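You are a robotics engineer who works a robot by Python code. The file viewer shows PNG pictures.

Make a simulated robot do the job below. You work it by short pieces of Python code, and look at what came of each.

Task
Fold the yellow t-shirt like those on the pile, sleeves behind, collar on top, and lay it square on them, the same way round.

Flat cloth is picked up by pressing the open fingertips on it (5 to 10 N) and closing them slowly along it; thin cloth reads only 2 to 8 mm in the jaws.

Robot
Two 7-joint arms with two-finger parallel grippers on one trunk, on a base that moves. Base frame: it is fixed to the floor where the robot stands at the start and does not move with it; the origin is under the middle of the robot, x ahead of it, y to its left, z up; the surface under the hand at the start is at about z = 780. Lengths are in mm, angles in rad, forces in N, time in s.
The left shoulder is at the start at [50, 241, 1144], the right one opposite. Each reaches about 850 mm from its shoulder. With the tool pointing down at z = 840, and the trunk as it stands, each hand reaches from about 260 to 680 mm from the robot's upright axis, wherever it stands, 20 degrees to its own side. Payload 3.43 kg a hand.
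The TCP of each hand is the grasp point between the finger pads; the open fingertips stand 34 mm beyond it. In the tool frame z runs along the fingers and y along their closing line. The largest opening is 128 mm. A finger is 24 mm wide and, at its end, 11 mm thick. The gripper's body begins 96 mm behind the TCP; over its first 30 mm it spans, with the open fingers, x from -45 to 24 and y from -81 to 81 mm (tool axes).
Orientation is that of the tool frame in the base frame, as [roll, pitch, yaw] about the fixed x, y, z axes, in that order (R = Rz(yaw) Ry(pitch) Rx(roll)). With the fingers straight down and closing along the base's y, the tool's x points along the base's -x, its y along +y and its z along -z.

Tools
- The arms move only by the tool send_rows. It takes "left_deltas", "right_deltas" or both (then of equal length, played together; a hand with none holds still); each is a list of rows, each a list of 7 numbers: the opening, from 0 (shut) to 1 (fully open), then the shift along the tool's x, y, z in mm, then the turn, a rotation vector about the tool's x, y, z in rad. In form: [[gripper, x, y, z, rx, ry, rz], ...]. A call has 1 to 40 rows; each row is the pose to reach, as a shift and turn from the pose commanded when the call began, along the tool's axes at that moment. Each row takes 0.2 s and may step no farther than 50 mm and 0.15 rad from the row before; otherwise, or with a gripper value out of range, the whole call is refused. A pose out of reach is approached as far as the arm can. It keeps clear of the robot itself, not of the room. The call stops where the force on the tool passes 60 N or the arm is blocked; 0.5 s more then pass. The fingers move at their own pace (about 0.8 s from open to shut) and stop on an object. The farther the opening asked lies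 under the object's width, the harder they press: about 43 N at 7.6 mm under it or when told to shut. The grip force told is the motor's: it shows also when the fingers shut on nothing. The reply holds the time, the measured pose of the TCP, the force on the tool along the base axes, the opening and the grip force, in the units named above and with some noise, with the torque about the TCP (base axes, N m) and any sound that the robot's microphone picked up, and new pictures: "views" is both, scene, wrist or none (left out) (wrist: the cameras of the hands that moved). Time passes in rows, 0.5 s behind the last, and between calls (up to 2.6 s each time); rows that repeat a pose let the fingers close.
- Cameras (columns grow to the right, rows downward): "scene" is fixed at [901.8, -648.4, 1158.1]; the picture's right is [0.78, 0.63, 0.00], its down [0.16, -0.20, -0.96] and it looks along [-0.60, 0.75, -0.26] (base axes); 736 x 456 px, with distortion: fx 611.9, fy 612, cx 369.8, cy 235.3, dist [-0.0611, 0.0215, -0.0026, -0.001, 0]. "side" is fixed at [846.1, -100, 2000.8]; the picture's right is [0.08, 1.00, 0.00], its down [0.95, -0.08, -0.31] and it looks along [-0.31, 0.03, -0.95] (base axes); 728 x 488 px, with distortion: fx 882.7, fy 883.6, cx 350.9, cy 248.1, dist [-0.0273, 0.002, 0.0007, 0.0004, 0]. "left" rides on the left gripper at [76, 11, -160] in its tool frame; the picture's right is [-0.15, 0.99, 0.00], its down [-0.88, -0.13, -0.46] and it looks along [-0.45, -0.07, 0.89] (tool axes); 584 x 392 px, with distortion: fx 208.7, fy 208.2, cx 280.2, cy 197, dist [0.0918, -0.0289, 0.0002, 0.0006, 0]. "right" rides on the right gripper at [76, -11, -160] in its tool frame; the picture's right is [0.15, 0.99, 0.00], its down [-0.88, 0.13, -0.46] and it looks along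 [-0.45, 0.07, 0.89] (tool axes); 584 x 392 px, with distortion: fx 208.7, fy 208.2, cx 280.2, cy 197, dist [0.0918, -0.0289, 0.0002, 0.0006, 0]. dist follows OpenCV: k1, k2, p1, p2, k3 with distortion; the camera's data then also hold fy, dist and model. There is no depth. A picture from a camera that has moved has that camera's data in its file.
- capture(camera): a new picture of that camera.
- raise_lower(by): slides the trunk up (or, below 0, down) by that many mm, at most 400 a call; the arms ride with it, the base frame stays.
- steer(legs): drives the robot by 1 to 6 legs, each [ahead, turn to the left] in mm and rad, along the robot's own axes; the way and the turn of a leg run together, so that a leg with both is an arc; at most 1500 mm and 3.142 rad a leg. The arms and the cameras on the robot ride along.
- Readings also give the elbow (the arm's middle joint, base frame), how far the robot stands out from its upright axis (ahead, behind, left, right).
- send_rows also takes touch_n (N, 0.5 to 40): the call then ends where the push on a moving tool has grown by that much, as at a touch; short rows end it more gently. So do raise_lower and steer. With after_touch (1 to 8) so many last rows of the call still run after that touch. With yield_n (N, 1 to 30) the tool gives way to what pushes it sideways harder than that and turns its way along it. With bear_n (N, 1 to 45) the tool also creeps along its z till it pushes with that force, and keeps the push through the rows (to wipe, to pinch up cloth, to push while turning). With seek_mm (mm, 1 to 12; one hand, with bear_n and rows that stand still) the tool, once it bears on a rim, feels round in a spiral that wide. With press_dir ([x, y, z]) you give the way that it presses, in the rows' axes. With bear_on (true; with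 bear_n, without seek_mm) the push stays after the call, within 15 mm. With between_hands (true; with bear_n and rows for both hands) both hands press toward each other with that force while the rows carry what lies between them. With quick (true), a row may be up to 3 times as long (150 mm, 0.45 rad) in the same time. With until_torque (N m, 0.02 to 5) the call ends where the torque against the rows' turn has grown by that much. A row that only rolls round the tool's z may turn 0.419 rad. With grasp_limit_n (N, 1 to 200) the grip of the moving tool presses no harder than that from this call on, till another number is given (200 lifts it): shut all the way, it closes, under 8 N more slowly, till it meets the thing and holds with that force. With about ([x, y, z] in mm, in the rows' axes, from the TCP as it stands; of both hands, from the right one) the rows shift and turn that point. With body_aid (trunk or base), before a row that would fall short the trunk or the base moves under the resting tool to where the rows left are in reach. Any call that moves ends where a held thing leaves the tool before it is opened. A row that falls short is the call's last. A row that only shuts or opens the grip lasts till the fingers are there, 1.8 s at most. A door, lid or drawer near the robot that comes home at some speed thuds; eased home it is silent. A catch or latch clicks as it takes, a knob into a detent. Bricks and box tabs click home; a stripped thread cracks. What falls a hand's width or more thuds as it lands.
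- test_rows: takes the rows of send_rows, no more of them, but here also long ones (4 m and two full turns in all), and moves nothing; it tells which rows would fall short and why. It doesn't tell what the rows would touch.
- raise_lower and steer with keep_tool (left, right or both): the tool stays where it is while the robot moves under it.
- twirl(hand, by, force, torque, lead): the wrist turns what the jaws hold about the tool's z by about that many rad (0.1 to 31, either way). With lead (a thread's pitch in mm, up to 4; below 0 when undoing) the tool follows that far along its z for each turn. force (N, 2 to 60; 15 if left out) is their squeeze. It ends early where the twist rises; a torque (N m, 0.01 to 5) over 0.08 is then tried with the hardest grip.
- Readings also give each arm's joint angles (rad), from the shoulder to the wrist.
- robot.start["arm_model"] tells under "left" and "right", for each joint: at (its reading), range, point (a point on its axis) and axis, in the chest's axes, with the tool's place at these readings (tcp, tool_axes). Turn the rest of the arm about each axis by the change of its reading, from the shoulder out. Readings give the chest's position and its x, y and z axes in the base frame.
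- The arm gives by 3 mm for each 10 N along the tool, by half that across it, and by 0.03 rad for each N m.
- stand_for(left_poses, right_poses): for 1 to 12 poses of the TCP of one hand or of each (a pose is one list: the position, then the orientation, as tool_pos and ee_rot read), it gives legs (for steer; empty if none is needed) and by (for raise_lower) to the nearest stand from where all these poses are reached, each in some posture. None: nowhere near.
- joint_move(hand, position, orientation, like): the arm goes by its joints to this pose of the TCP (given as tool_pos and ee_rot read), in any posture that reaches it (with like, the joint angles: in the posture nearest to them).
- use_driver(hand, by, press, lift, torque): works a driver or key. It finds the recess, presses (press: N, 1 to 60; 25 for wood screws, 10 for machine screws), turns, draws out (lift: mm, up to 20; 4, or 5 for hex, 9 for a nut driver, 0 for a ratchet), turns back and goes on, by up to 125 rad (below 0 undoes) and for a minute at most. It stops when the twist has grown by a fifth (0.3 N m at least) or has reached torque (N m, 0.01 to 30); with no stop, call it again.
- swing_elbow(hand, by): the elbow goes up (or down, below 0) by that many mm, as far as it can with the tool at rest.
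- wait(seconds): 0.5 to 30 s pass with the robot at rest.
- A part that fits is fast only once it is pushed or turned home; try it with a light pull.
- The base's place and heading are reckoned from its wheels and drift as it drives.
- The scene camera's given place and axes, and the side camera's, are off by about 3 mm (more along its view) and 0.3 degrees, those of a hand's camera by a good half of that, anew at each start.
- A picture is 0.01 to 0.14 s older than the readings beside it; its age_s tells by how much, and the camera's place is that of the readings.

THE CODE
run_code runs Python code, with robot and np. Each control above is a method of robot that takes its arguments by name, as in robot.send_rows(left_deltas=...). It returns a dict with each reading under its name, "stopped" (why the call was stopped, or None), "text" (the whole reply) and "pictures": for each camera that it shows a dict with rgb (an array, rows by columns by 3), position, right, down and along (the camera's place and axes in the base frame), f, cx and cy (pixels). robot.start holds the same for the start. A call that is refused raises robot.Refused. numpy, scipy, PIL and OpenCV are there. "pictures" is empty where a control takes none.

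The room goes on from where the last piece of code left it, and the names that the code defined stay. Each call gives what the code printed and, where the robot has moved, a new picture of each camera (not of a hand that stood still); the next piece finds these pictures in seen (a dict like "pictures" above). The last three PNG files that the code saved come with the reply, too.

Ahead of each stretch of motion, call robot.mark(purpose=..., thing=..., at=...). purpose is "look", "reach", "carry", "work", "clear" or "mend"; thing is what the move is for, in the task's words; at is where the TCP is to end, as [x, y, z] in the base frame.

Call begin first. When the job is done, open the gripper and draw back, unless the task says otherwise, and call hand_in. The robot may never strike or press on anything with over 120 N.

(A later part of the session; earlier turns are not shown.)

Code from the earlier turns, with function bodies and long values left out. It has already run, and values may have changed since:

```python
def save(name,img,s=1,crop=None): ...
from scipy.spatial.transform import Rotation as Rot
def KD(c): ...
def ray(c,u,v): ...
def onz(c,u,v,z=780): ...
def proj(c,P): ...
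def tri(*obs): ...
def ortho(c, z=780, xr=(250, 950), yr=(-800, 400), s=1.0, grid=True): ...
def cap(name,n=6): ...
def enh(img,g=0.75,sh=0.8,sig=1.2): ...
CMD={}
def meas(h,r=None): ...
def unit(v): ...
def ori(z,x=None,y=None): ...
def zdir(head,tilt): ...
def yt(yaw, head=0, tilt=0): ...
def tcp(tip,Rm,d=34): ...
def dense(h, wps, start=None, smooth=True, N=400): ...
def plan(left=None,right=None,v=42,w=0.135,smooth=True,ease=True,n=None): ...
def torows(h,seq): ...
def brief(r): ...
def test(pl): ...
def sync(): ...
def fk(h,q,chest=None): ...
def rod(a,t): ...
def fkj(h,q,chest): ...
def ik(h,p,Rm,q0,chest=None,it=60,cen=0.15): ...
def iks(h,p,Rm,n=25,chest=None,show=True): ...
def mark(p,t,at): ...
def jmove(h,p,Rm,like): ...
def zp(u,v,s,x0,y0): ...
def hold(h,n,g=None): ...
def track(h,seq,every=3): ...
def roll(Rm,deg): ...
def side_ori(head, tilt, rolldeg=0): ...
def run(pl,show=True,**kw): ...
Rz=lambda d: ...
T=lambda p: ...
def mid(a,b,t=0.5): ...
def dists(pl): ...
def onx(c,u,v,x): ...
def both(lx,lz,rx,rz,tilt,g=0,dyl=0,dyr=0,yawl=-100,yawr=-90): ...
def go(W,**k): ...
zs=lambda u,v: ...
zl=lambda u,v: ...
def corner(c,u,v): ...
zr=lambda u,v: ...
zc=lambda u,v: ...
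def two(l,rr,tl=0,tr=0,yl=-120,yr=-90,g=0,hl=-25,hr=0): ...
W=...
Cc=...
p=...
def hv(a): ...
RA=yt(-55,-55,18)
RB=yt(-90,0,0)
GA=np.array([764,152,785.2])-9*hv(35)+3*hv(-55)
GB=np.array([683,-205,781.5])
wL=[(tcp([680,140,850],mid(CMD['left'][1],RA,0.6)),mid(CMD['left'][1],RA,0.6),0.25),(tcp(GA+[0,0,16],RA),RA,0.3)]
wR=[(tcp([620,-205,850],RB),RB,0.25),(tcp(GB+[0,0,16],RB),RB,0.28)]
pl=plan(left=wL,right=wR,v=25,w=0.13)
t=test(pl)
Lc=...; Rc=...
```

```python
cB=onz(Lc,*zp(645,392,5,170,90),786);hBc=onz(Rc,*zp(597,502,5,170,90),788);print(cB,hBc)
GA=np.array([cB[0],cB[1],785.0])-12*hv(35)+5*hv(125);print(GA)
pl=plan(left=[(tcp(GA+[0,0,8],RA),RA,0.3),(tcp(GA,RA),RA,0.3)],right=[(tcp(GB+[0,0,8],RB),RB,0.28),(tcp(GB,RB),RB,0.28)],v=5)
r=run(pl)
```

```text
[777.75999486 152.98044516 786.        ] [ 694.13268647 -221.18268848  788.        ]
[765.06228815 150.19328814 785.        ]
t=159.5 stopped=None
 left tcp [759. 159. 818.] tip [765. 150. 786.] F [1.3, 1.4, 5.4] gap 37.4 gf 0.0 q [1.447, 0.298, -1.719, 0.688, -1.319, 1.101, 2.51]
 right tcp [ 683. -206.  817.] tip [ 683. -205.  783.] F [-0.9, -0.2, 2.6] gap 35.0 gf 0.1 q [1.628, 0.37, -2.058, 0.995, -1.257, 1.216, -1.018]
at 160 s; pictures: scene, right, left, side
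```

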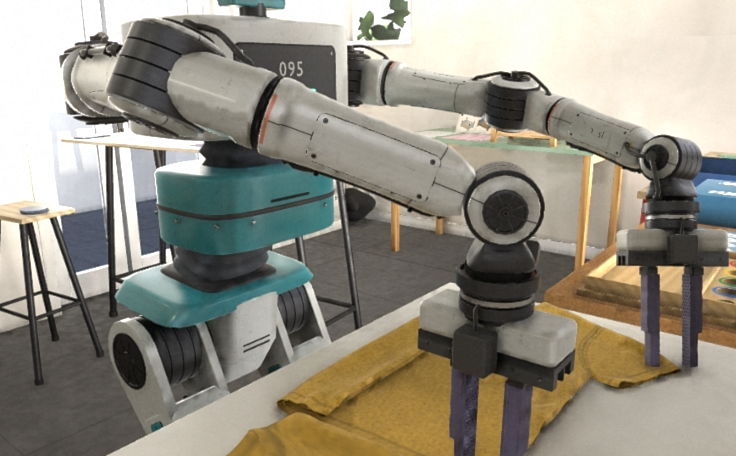

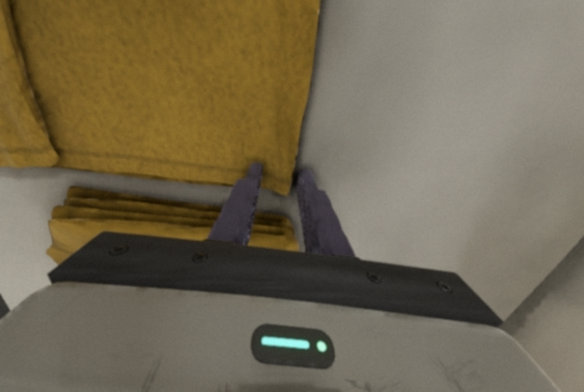

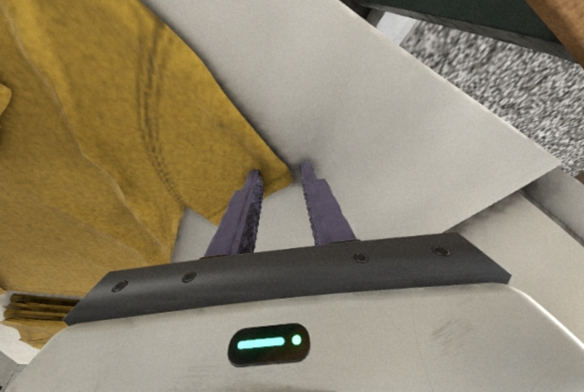

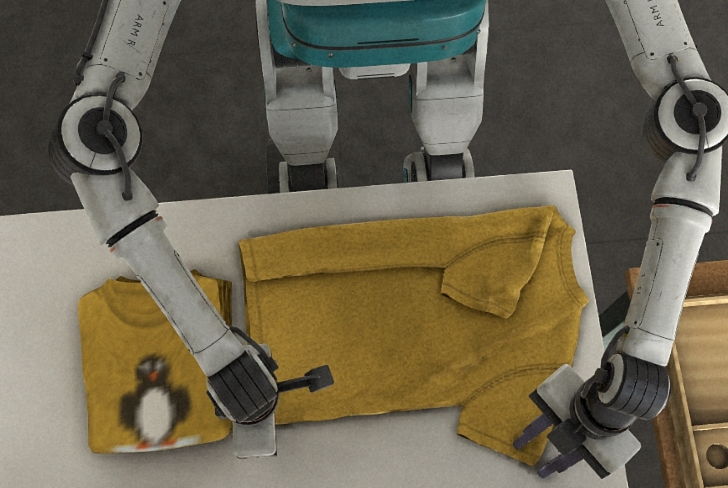

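```python
gs=(0.25,0.21,0.17,0.13,0.09,0.05,0.01,0,0,0)
r=run({h:[(CMD[h][0],CMD[h][1],g) for g in gs] for h in('left','right')})
mark('work','far side of the yellow t-shirt',tcp(GA+[-10,0,35],RA))
r=run(plan(left=[(tcp(GA+[-10,0,35],RA),RA,0)],right=[(tcp(GB+[-6,0,25],RB),RB,0)],v=12))
Lc=cap('left',2);save('b.png',enh(Lc['rgb']),5,(170,90,400,250))
Rc=cap('right',2);save('c.png',enh(Rc['rgb']),5,(170,90,400,250))
```

```text
t=169.0 stopped=None
 left tcp [759. 159. 818.] tip [765. 150. 786.] F [0.9, 1.2, 4.5] gap 1.8 gf 42.8 q [1.445, 0.3, -1.716, 0.684, -1.316, 1.103, 2.505]
 right tcp [ 683. -205.  817.] tip [ 683. -205.  783.] F [-0.3, 0.5, 2.7] gap 2.5 gf 43.5 q [1.628, 0.374, -2.056, 1.002, -1.258, 1.213, -1.014]
t=170.5 stopped=None
 left tcp [749. 160. 852.] tip [755. 151. 820.] F [0.3, 1.6, 1.7] gap 1.8 gf 43.0 q [1.515, 0.377, -1.723, 0.843, -1.328, 1.133, 2.595]
 right tcp [ 677. -205.  841.] tip [ 677. -205.  807.] F [-0.8, 0.6, -0.2] gap 2.5 gf 42.6 q [1.681, 0.405, -2.049, 1.072, -1.258, 1.243, -0.983]
at 171 s; pictures: scene, right, left, side, b.png, c.png
```

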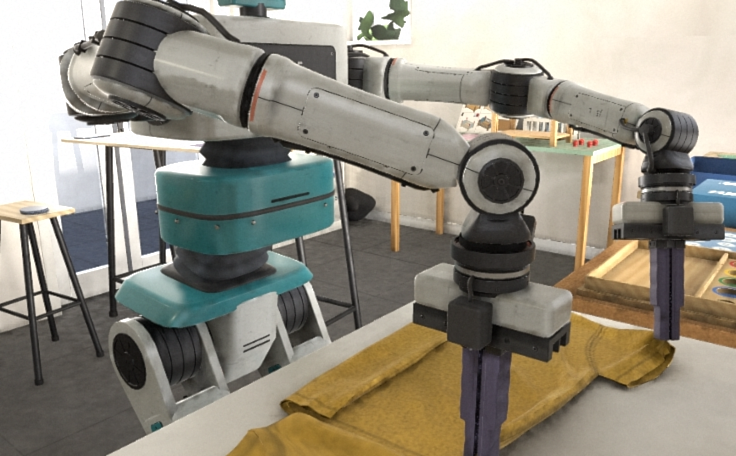

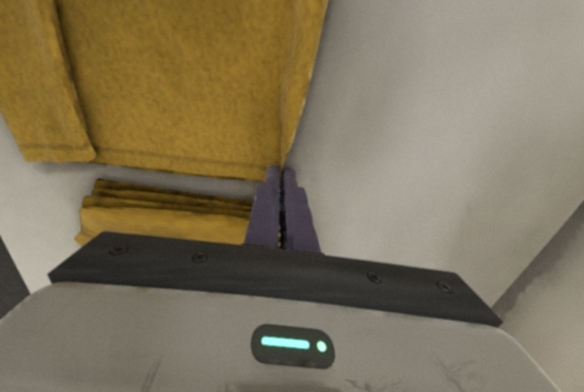

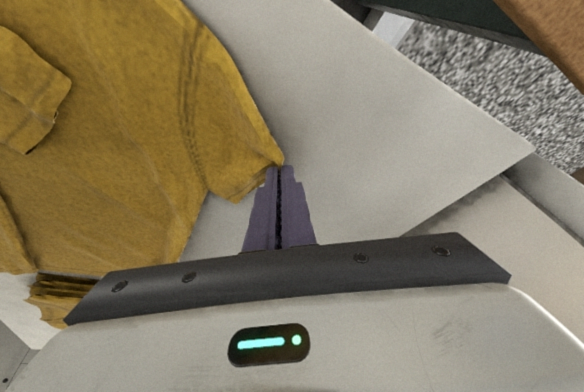

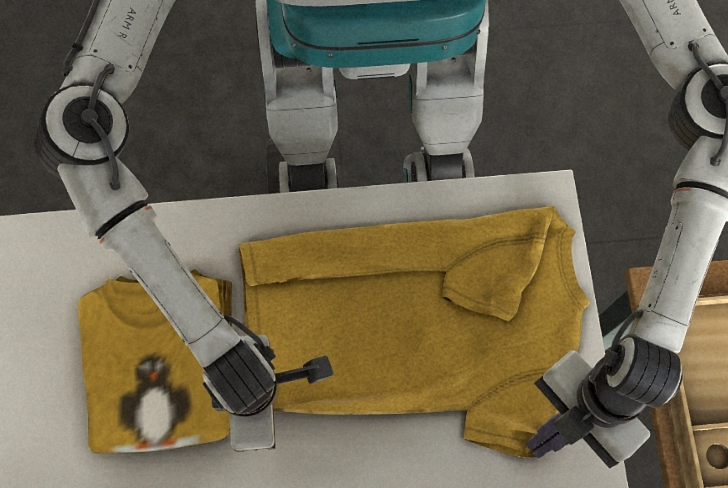

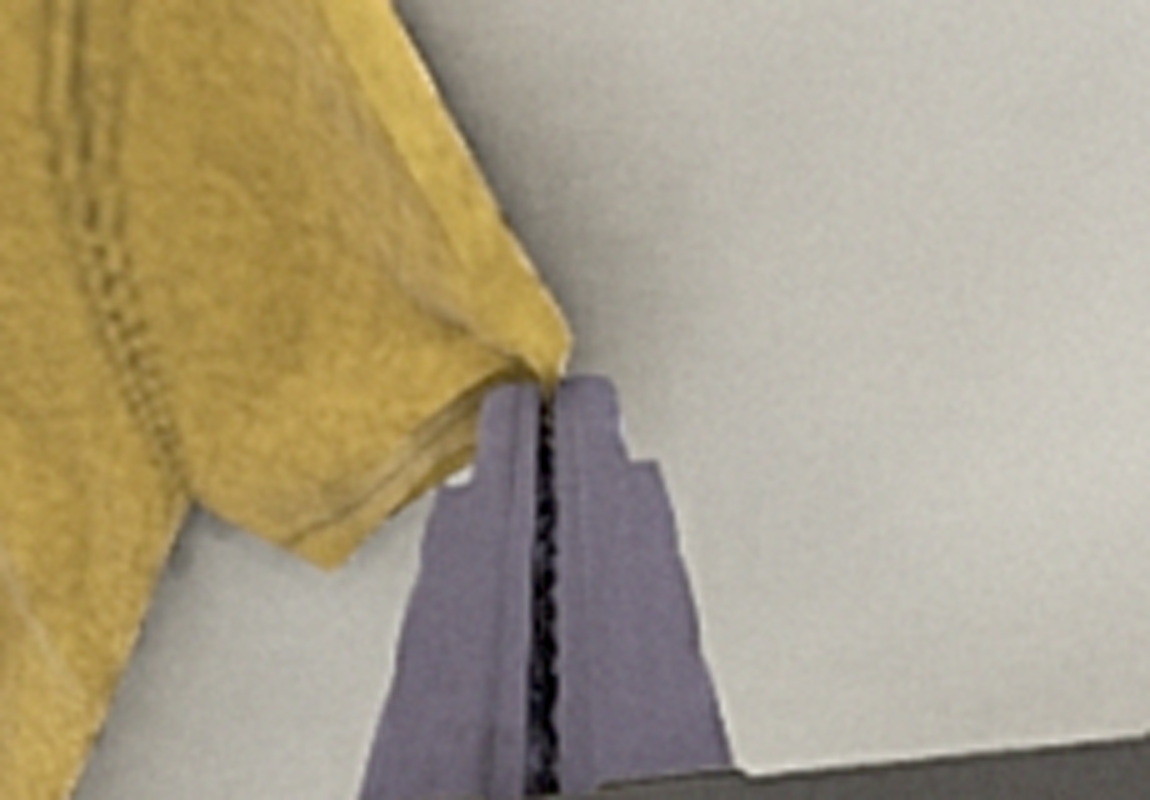

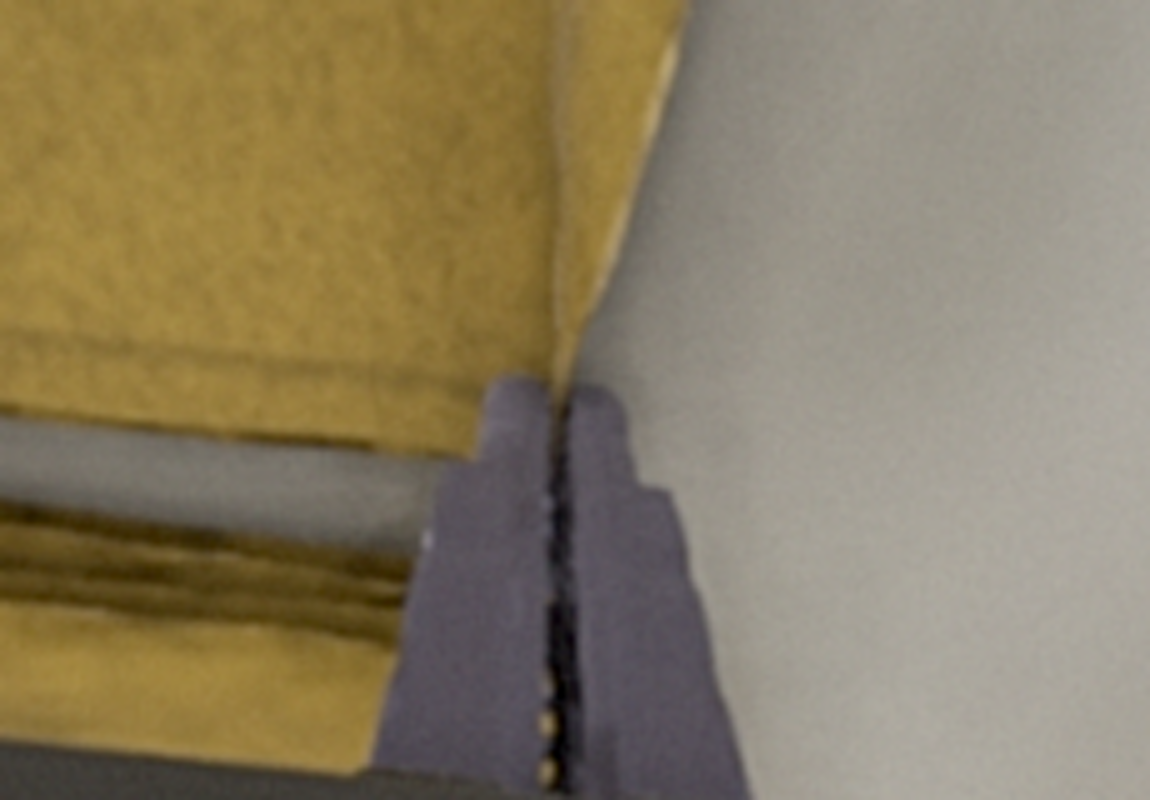

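```python
W=[two([715,149,878],[660,-205,830],14,4,yl=-65,hl=-52),two([640,148,926],[626,-205,849],10,10,yl=-82,hl=-48),two([562,148,924],[596,-205,849],10,16,yl=-98,hl=-42),
   two([492,148,878],[572,-205,828],12,22,yl=-112,hl=-37),two([458,148,812],[559,-205,801],15,26,yl=-122,hl=-32)]
pl=go(W,v=18,w=0.1);dists(pl);t=test(pl)
if 'every row' in t['text']:
    mark('work','far side of the yellow t-shirt',W[-1][0][0])
    r=run(pl)
    Sc=cap('side',3);save('a.png',enh(ortho(Sc,z=790,xr=(350,720),yr=(-300,320),s=2)))
    Cc=cap('scene',3);save('b.png',enh(Cc['rgb']),3,(220,230,640,456))
```

```text
[363, 363, 362, 362, 361, 361, 361, 361, 362, 361, 361, 361, 362, 362, 363, 364, 364, 365, 365, 366, 366, 367, 367, 367]
24 rows: every row is in reach
t=175.9 stopped=None
 left tcp [450. 153. 844.] tip [458. 148. 812.] F [0.4, 1.4, 2.3] gap 1.8 gf 43.3 q [1.695, 0.888, -1.991, 2.339, -1.967, 1.126, 2.555]
 right tcp [ 544. -205.  831.] tip [ 559. -205.  801.] F [-1.1, 1.0, 0.5] gap 2.5 gf 42.7 q [1.785, 0.826, -2.185, 2.166, -2.218, 1.059, -0.003]
at 179 s; pictures: scene, right, left, side, a.png, b.png
```

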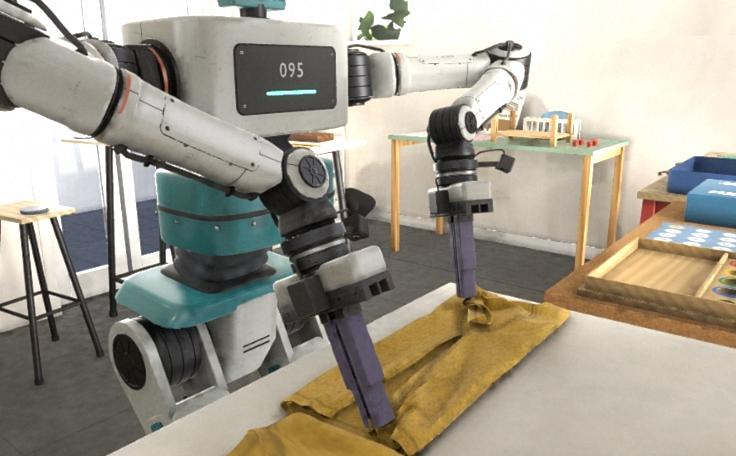

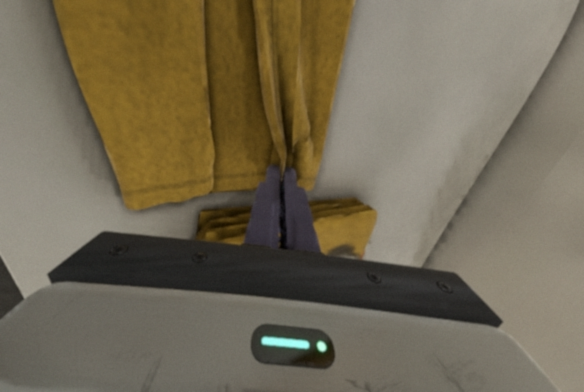

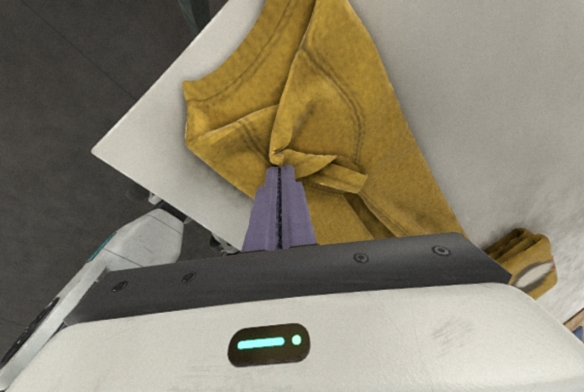

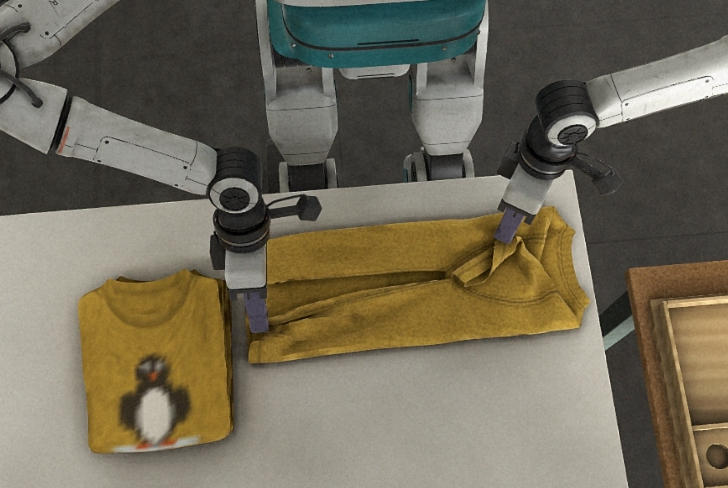

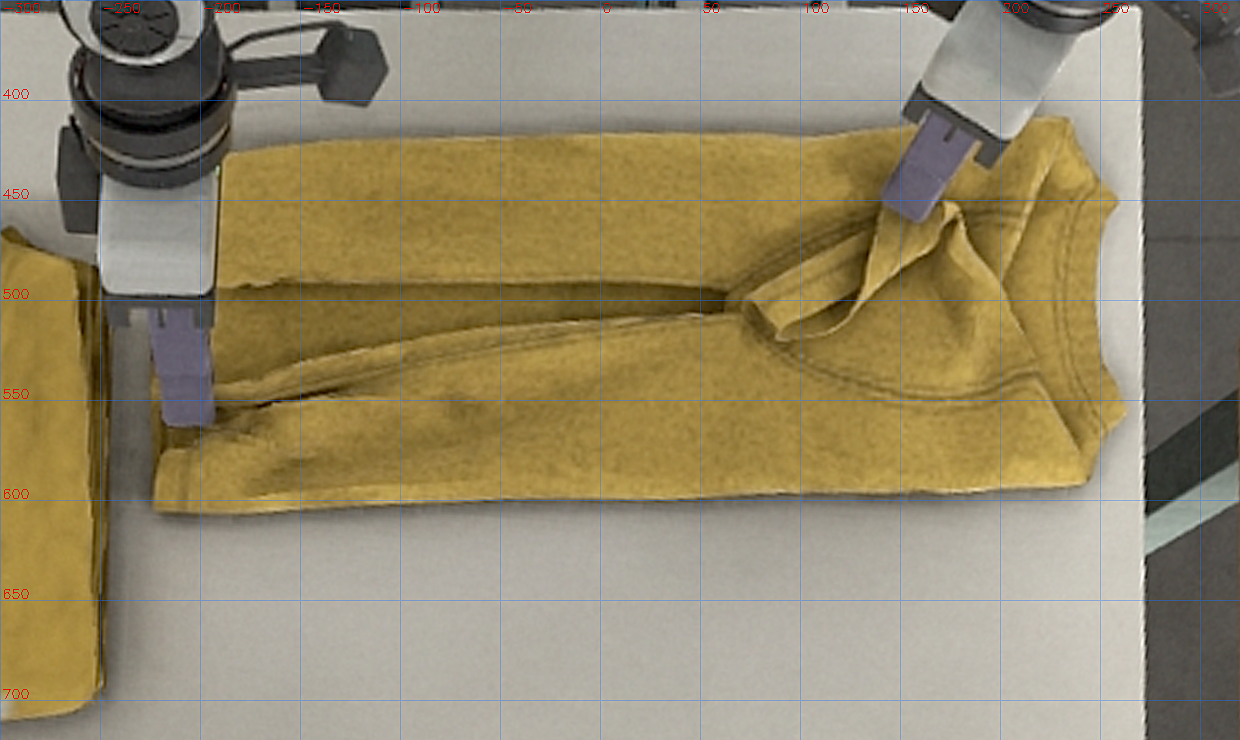

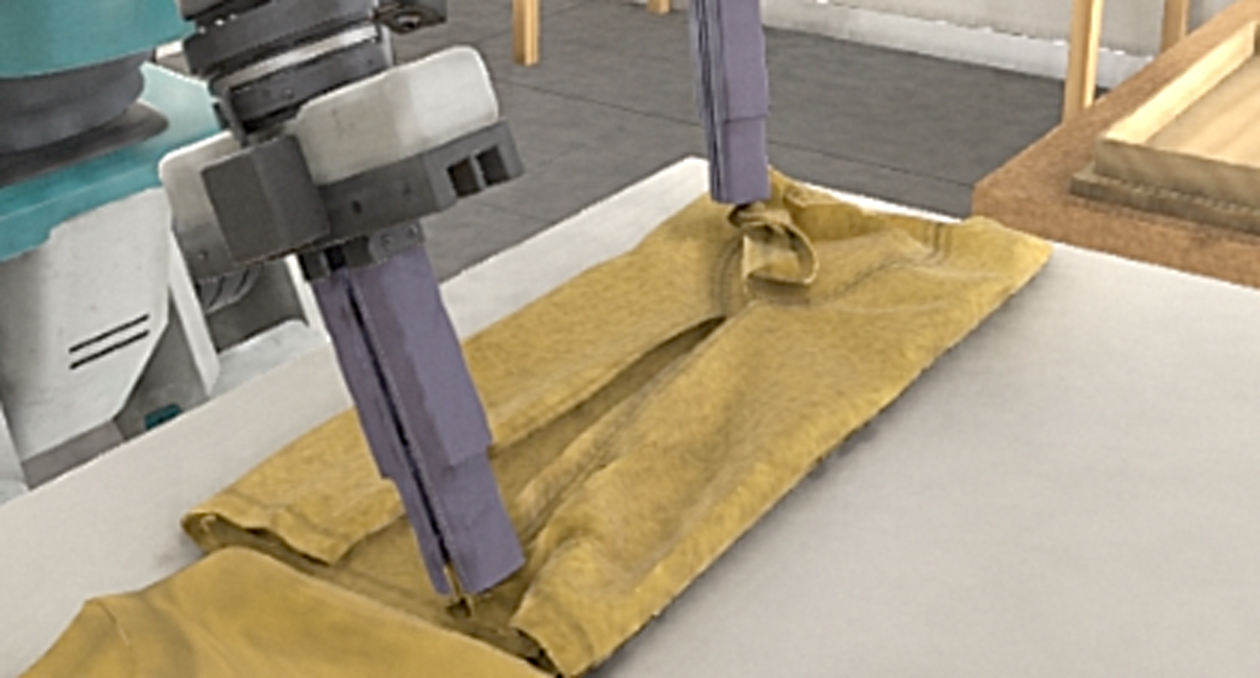

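```python
W=[two([452,150,808],[544,-205,798],15,28,yl=-124,hl=-32)]
pl=go(W,v=7,w=0.1)
for h in pl:
    p,Rm,_=pl[h][-1];pl[h]+=[(p,Rm,g) for g in(0.06,0.13,0.13)]
    pl[h]+=[(p-d_*Rm[:,2]+[e_,0,0],Rm,0.13) for d_,e_ in((8,0),(22,0),(45,4),(70,8))]
t=test(pl)
mark('clear','yellow t-shirt',pl['left'][-1][0])
r=run(pl)
Sc=cap('side',4);save('a.png',enh(ortho(Sc,z=790,xr=(350,720),yr=(-300,320),s=2)))
Cc=cap('scene',4);save('b.png',enh(Cc['rgb']),4,(270,260,590,456))
Lc=cap('left',3);save('c.png',enh(Lc['rgb']),4,(140,0,440,250))
```

```text
11 rows: every row is in reach
t=182.0 stopped=None
 left tcp [437. 164. 908.] tip [445. 160. 875.] F [-1.2, 0.3, 1.2] gap 16.7 gf 0.0 q [1.829, 0.977, -1.885, 2.428, -1.763, 1.236, 2.464]
 right tcp [ 504. -205.  890.] tip [ 520. -205.  860.] F [-0.6, 0.5, 0.4] gap 16.2 gf 0.1 q [1.913, 0.923, -2.145, 2.388, -2.171, 1.19, 0.038]
at 182 s; pictures: scene, right, left, side, a.png, b.png, c.png
```

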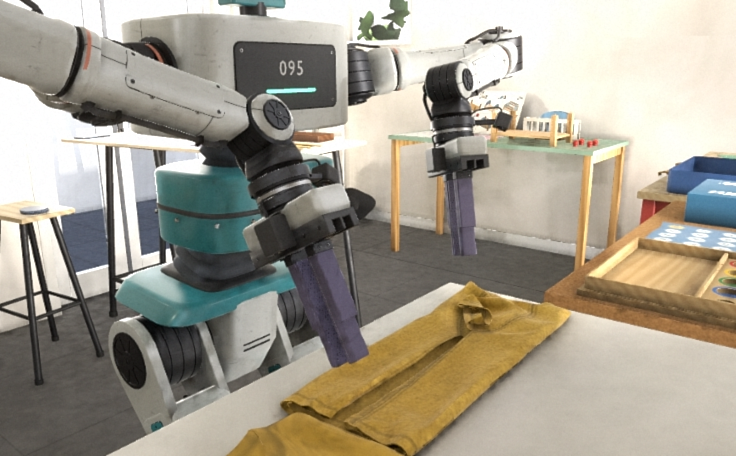

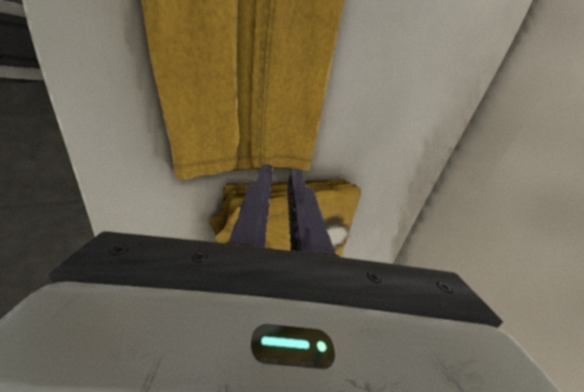

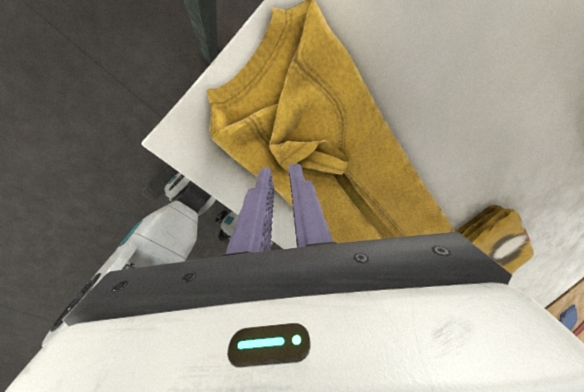

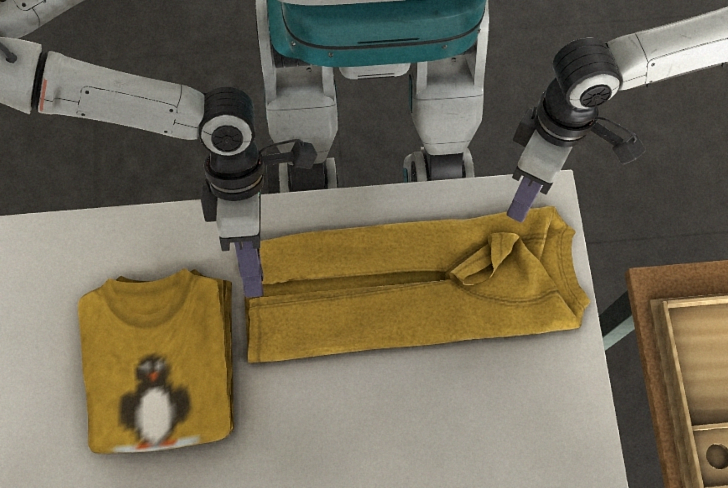

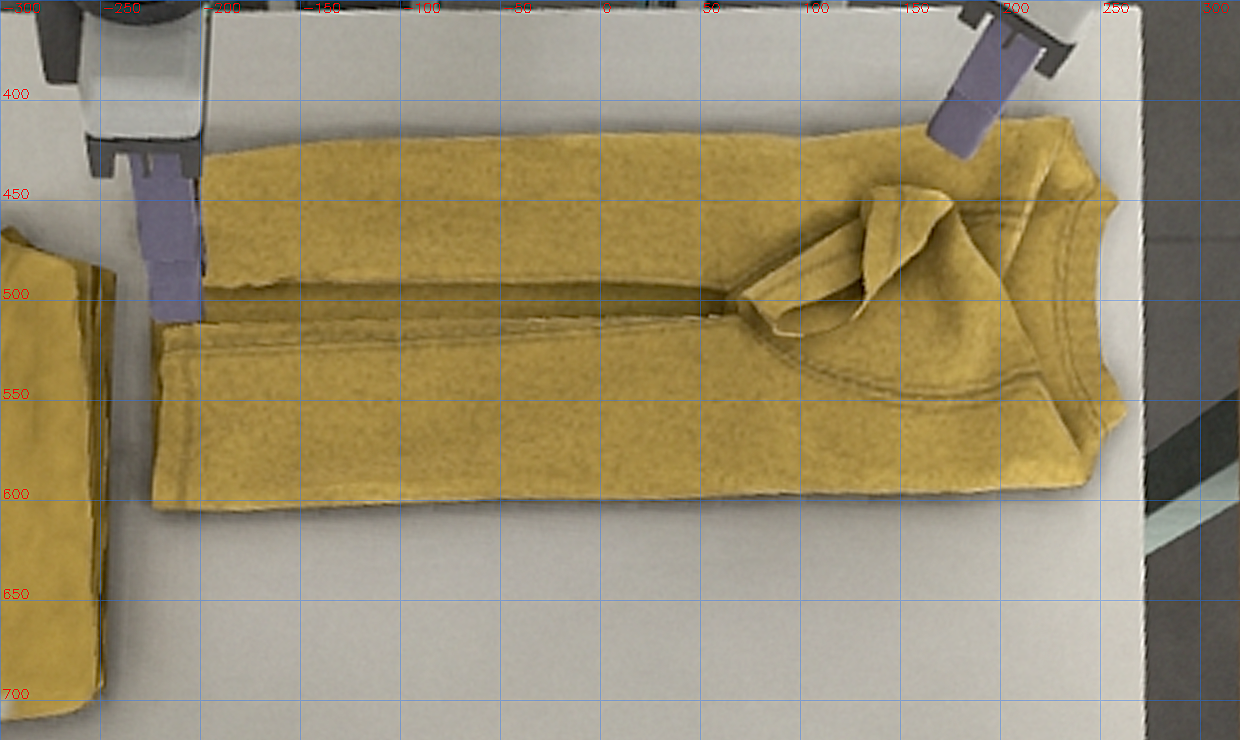

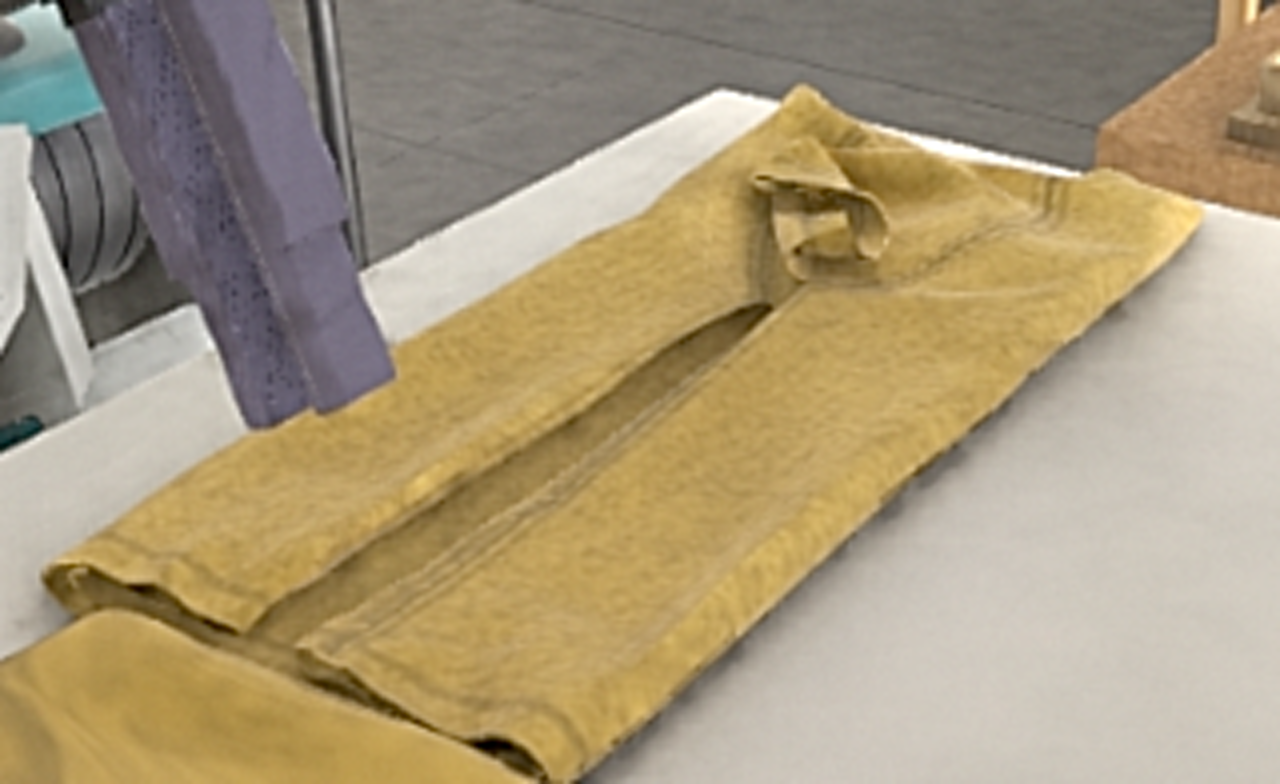

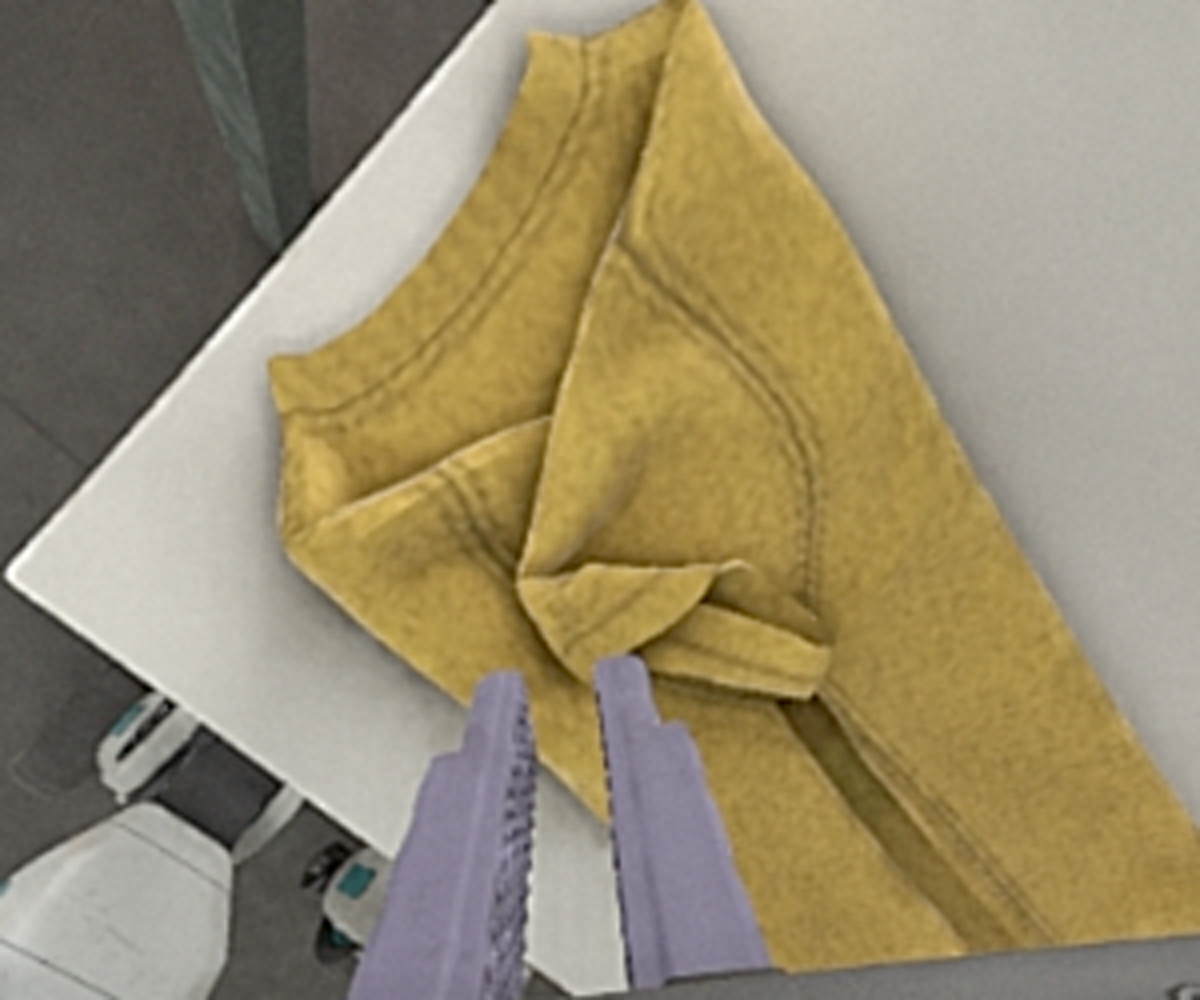

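```python
save('a.png',enh(Sc['rgb']),11,(440,220,545,305));save('b.png',enh(Cc['rgb']),14,(445,285,520,340));save('c.png',enh(Lc['rgb']),11,(260,125,360,185))
```

```text
at 182 s; pictures: a.png, b.png, c.png
```

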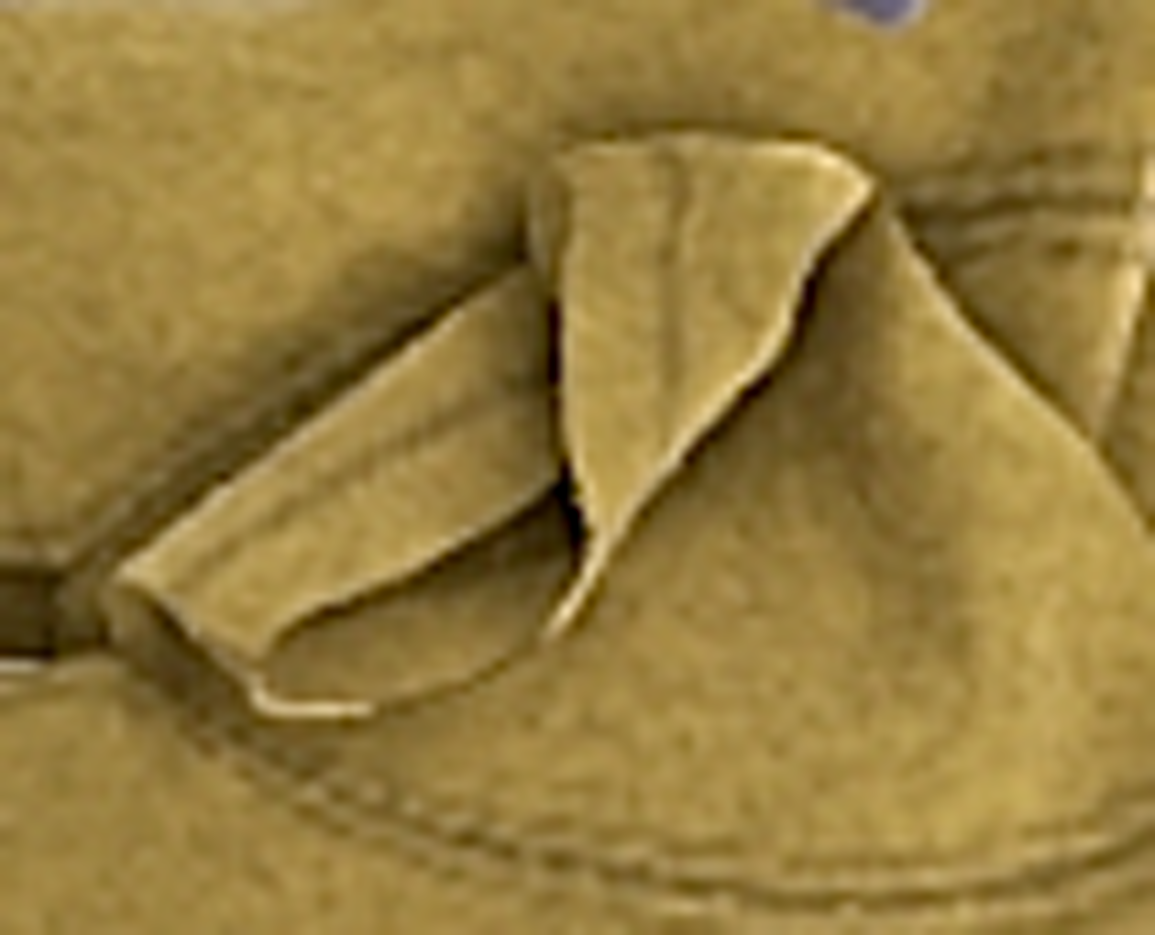

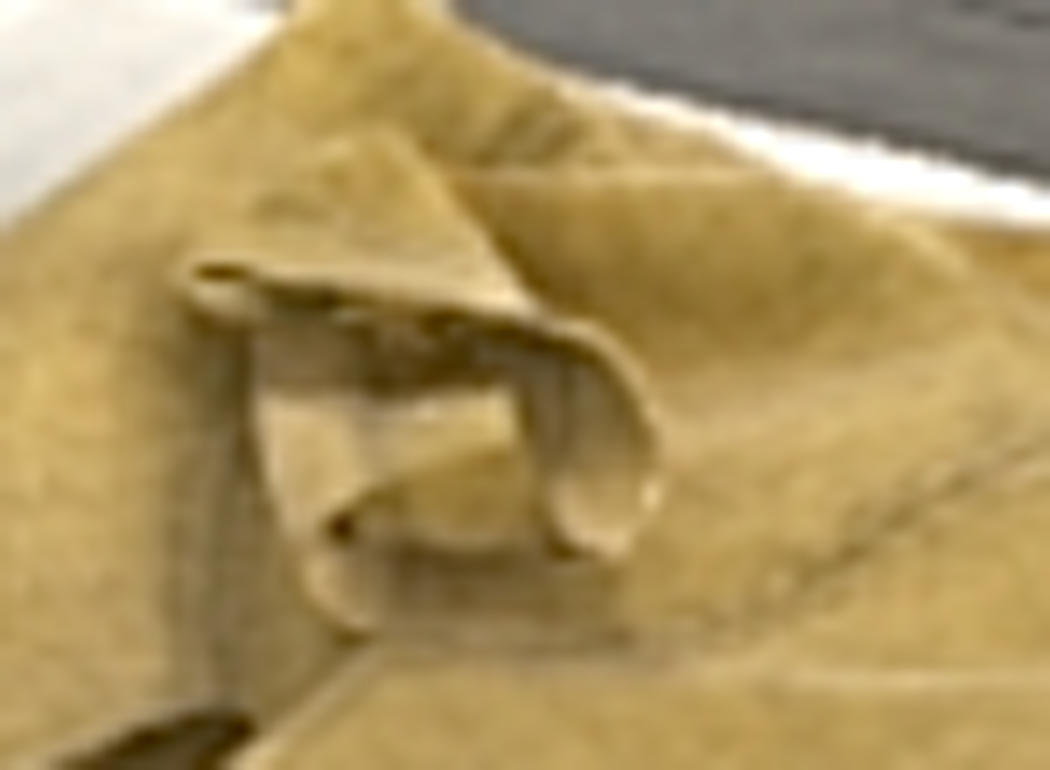

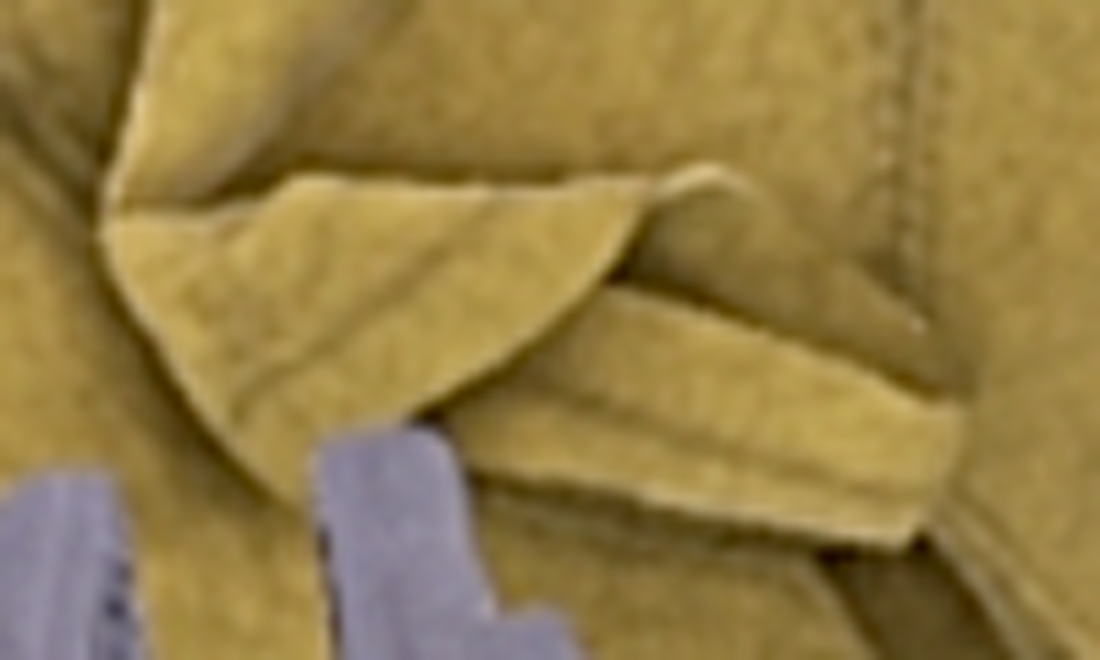

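```python
zs=lambda u,v:zp(u,v,11,440,220);zc=lambda u,v:zp(u,v,14,445,285);zl=lambda u,v:zp(u,v,11,260,125)
print('wall top',tri((Sc,*zs(560,630)),(Cc,*zc(640,400)),(Lc,*zl(715,165))))
print('underarm corner',tri((Sc,*zs(255,690)),(Cc,*zc(590,550)),(Lc,*zl(965,405))))
print('fold low',tri((Sc,*zs(115,580)),(Cc,*zc(340,525)),(Lc,*zl(905,545))))
print('top corner',tri((Sc,*zs(555,160)),(Cc,*zc(195,270))))
print('pleat apex',tri((Sc,*zs(875,185)),(Cc,*zc(390,130)),(Lc,*zl(102,225))))
print('armpit',tri((Sc,*zs(125,655)),(Cc,*zc(385,650))))
print('seam',tri((Sc,*zs(560,865)),(Lc,*zl(900,0))))
```

```text
wall top (array([514.6, 123.4, 808.8]), [0.6, 2.5, 2.6])
underarm corner (array([523.4,  81.3, 811.7]), [4.1, 5.4, 3.6])
fold low (array([505.7,  67.8, 811.3]), [2.0, 1.4, 0.7])
top corner (array([450.7, 132.4, 805.1]), [0.9, 0.9])
pleat apex (array([457.8, 171.4, 811. ]), [0.8, 3.4, 2.6])
armpit (array([510.8,  69.8, 797.7]), [1.0, 1.0])
seam (array([545. , 120.8, 806.3]), [0.8, 0.8])
at 182 s; pictures: none, as the robot has not moved
```

```python
def ikb(h,p,Rm,q0,head,base=(88,-1,1144.3),**k):
    Rb=Rz(head);b=np.array(base,float)
    q,e,pts=ik(h,Rb.T@(np.array(p)-b),Rb.T@Rm,q0,chest=[0,0,0],**k);return q,e,pts@Rb.T+b
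def spheres(p,Rm,pts,h):
    s=[];cy=11 if h=='left' else -11
    for z in(20,0,-25,-50,-75): s.append((p+Rm@[0,0,z],26))
    for y in(-58,-20,20,58):
        for z in(-112,-148): s.append((p+Rm@[0,y,z],30))
    s+= [(p+Rm@[-28,0,-125],30),(p+Rm@[78,cy,-165],26),(p+Rm@[0,0,-185],48),(pts[5],62)]
    for t in np.linspace(0,1,7): s.append((pts[3]*(1-t)+pts[5]*t,42))
    for t in np.linspace(0,1,7): s.append((pts[1]*(1-t)+pts[3]*t,55))
    return s
def check(name,l,rr,head,ql,qr):
    ql,el,pl_=ikb('left',*l,ql,head);qr,er,pr=ikb('right',*rr,qr,head)
    a=spheres(*l,pl_,'left');b=spheres(*rr,pr,'right')
    gap=min(np.linalg.norm(x[0]-y[0])-x[1]-y[1] for x in a for y in b)
    print(name,'gap %.0f'%gap,'\n   L',ql.round(2),round(el,1),'elb',pl_[3].round(),'\n   R',qr.round(2),round(er,1),'elb',pr[3].round());return ql,qr
def clampR(yawc,fl,sp):
    # yawc: heading of the outer finger; fl: top of the tool leans toward that heading; sp: top leans toward heading yawc+90
    R0=yt(yawc+90);return Rot.from_rotvec(hv(yawc+90)*np.radians(fl)).as_matrix()@Rot.from_rotvec(-hv(yawc)*np.radians(sp)).as_matrix()@R0
def P(tip,Rm): return (tcp(tip,Rm),Rm)
print(clampR(90,10,15).round(2))
ql=np.array([1.6,0.6,-1.7,1.7,-1.6,1.3,1.0]);qr=np.array([1.5,0.2,-1.8,1.0,-1.4,1.3,0.5])
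ql,qr=check('grasp',P([428,227,786],clampR(90,8,17)),P([582,236,784],clampR(90,7,4)),25,ql,qr)
ql,qr=check('lift',P([428,60,1050],clampR(90,0,17)),P([582,66,1050],clampR(90,0,4)),25,ql,qr)
ql,qr=check('high',P([440,0,1280],clampR(80,-45,17)),P([592,-25,1280],clampR(80,-45,4)),25,ql,qr)
ql,qr=check('high2',P([560,100,1280],clampR(47,-50,17)),P([672,-5,1280],clampR(47,-50,4)),25,ql,qr)
ql,qr=check('over',P([500,-272,1290],clampR(0,-50,17)),P([500,-426,1290],clampR(0,-50,4)),-22,ql,qr)
ql,qr=check('far',P([720,-272,1060],clampR(0,-45,17)),P([720,-426,1060],clampR(0,-45,4)),-22,ql,qr)
ql,qr=check('end',P([510,-272,845],clampR(0,-30,17)),P([510,-426,845],clampR(0,-30,4)),-22,ql,qr)
```

```text
[[ 0.97 -0.    0.26]
 [ 0.04 -0.98 -0.17]
 [ 0.25  0.17 -0.95]]
grasp gap 44 
   L [ 1.32  0.69 -1.66  2.11 -2.06  1.19  1.08] 0.0 elb [ 176.  506. 1080.] 
   R [ 1.46 -0.13 -1.74  0.79 -1.63  1.49  1.38] 0.0 elb [ 484.  -16. 1107.]
lift gap 44 
   L [ 2.2   0.07 -1.54  1.85 -1.24  1.4   1.36] 0.0 elb [ 259.  346. 1327.] 
   R [ 2.13  0.54 -1.79  1.59 -1.16  1.64  1.44] 0.0 elb [ 509. -228. 1287.]
high gap 43 
   L [ 2.89 -0.39 -1.65  0.73 -1.05  2.    0.43] 111.7 elb [ 154.  145. 1414.] 
   R [ 2.24  1.1  -1.29  1.63 -1.03  1.6   1.45] 0.0 elb [ 457. -391. 1246.]
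high2 gap 44 
   L [ 2.52 -0.12 -1.55  1.32 -1.53  1.6   0.11] 0.0 elb [ 215.  263. 1394.] 
   R [ 2.23  1.01 -1.34  1.75 -1.49  1.5   2.05] 0.0 elb [ 469. -368. 1259.]
over gap 44 
   L [ 2.51 -0.09 -1.56  1.3  -1.54  1.6   0.06] 0.0 elb [ 374.   92. 1393.] 
   R [ 2.24  0.95 -1.36  1.68 -1.5   1.5   2.04] 0.0 elb [  95. -523. 1270.]
far gap 44 
   L [ 1.92  0.1  -1.76  1.27 -1.98  1.21 -0.02] 0.0 elb [ 501.  105. 1246.] 
   R [ 1.74  0.54 -1.5   1.22 -1.82  1.04  1.97] 0.0 elb [ 243. -477. 1192.]
end gap 44 
   L [ 1.65 -0.02 -1.88  1.7  -2.15  1.29  0.62] 0.0 elb [ 502.   66. 1162.] 
   R [ 1.25  1.02 -1.39  1.95 -2.12  1.14  2.21] 0.0 elb [ 107. -543. 1091.]
at 182 s; pictures: none, as the robot has not moved
```

```python
s=cap('scene',3); c=cap('side',3)
save('s.png',s['rgb'],2); save('c.png',c['rgb'],2)
print(CMD)
```

```text
{'left': [array([437.17293616, 164.26393259, 908.45628593]), array([[ 0.55818443,  0.80015864,  0.219491  ],
       [ 0.82966774, -0.54114734, -0.1371532 ],
       [ 0.00903265,  0.25866138, -0.96592583]]), 0.13], 'right': [array([ 503.17495747, -205.        ,  889.82654966]), array([[-1.56125113e-16,  8.82947593e-01,  4.69471563e-01],
       [ 1.00000000e+00,  1.76941795e-16,  0.00000000e+00],
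       [-8.32667268e-17,  4.69471563e-01, -8.82947593e-01]]), 0.13]}
at 182 s; pictures: s.png, c.png
```

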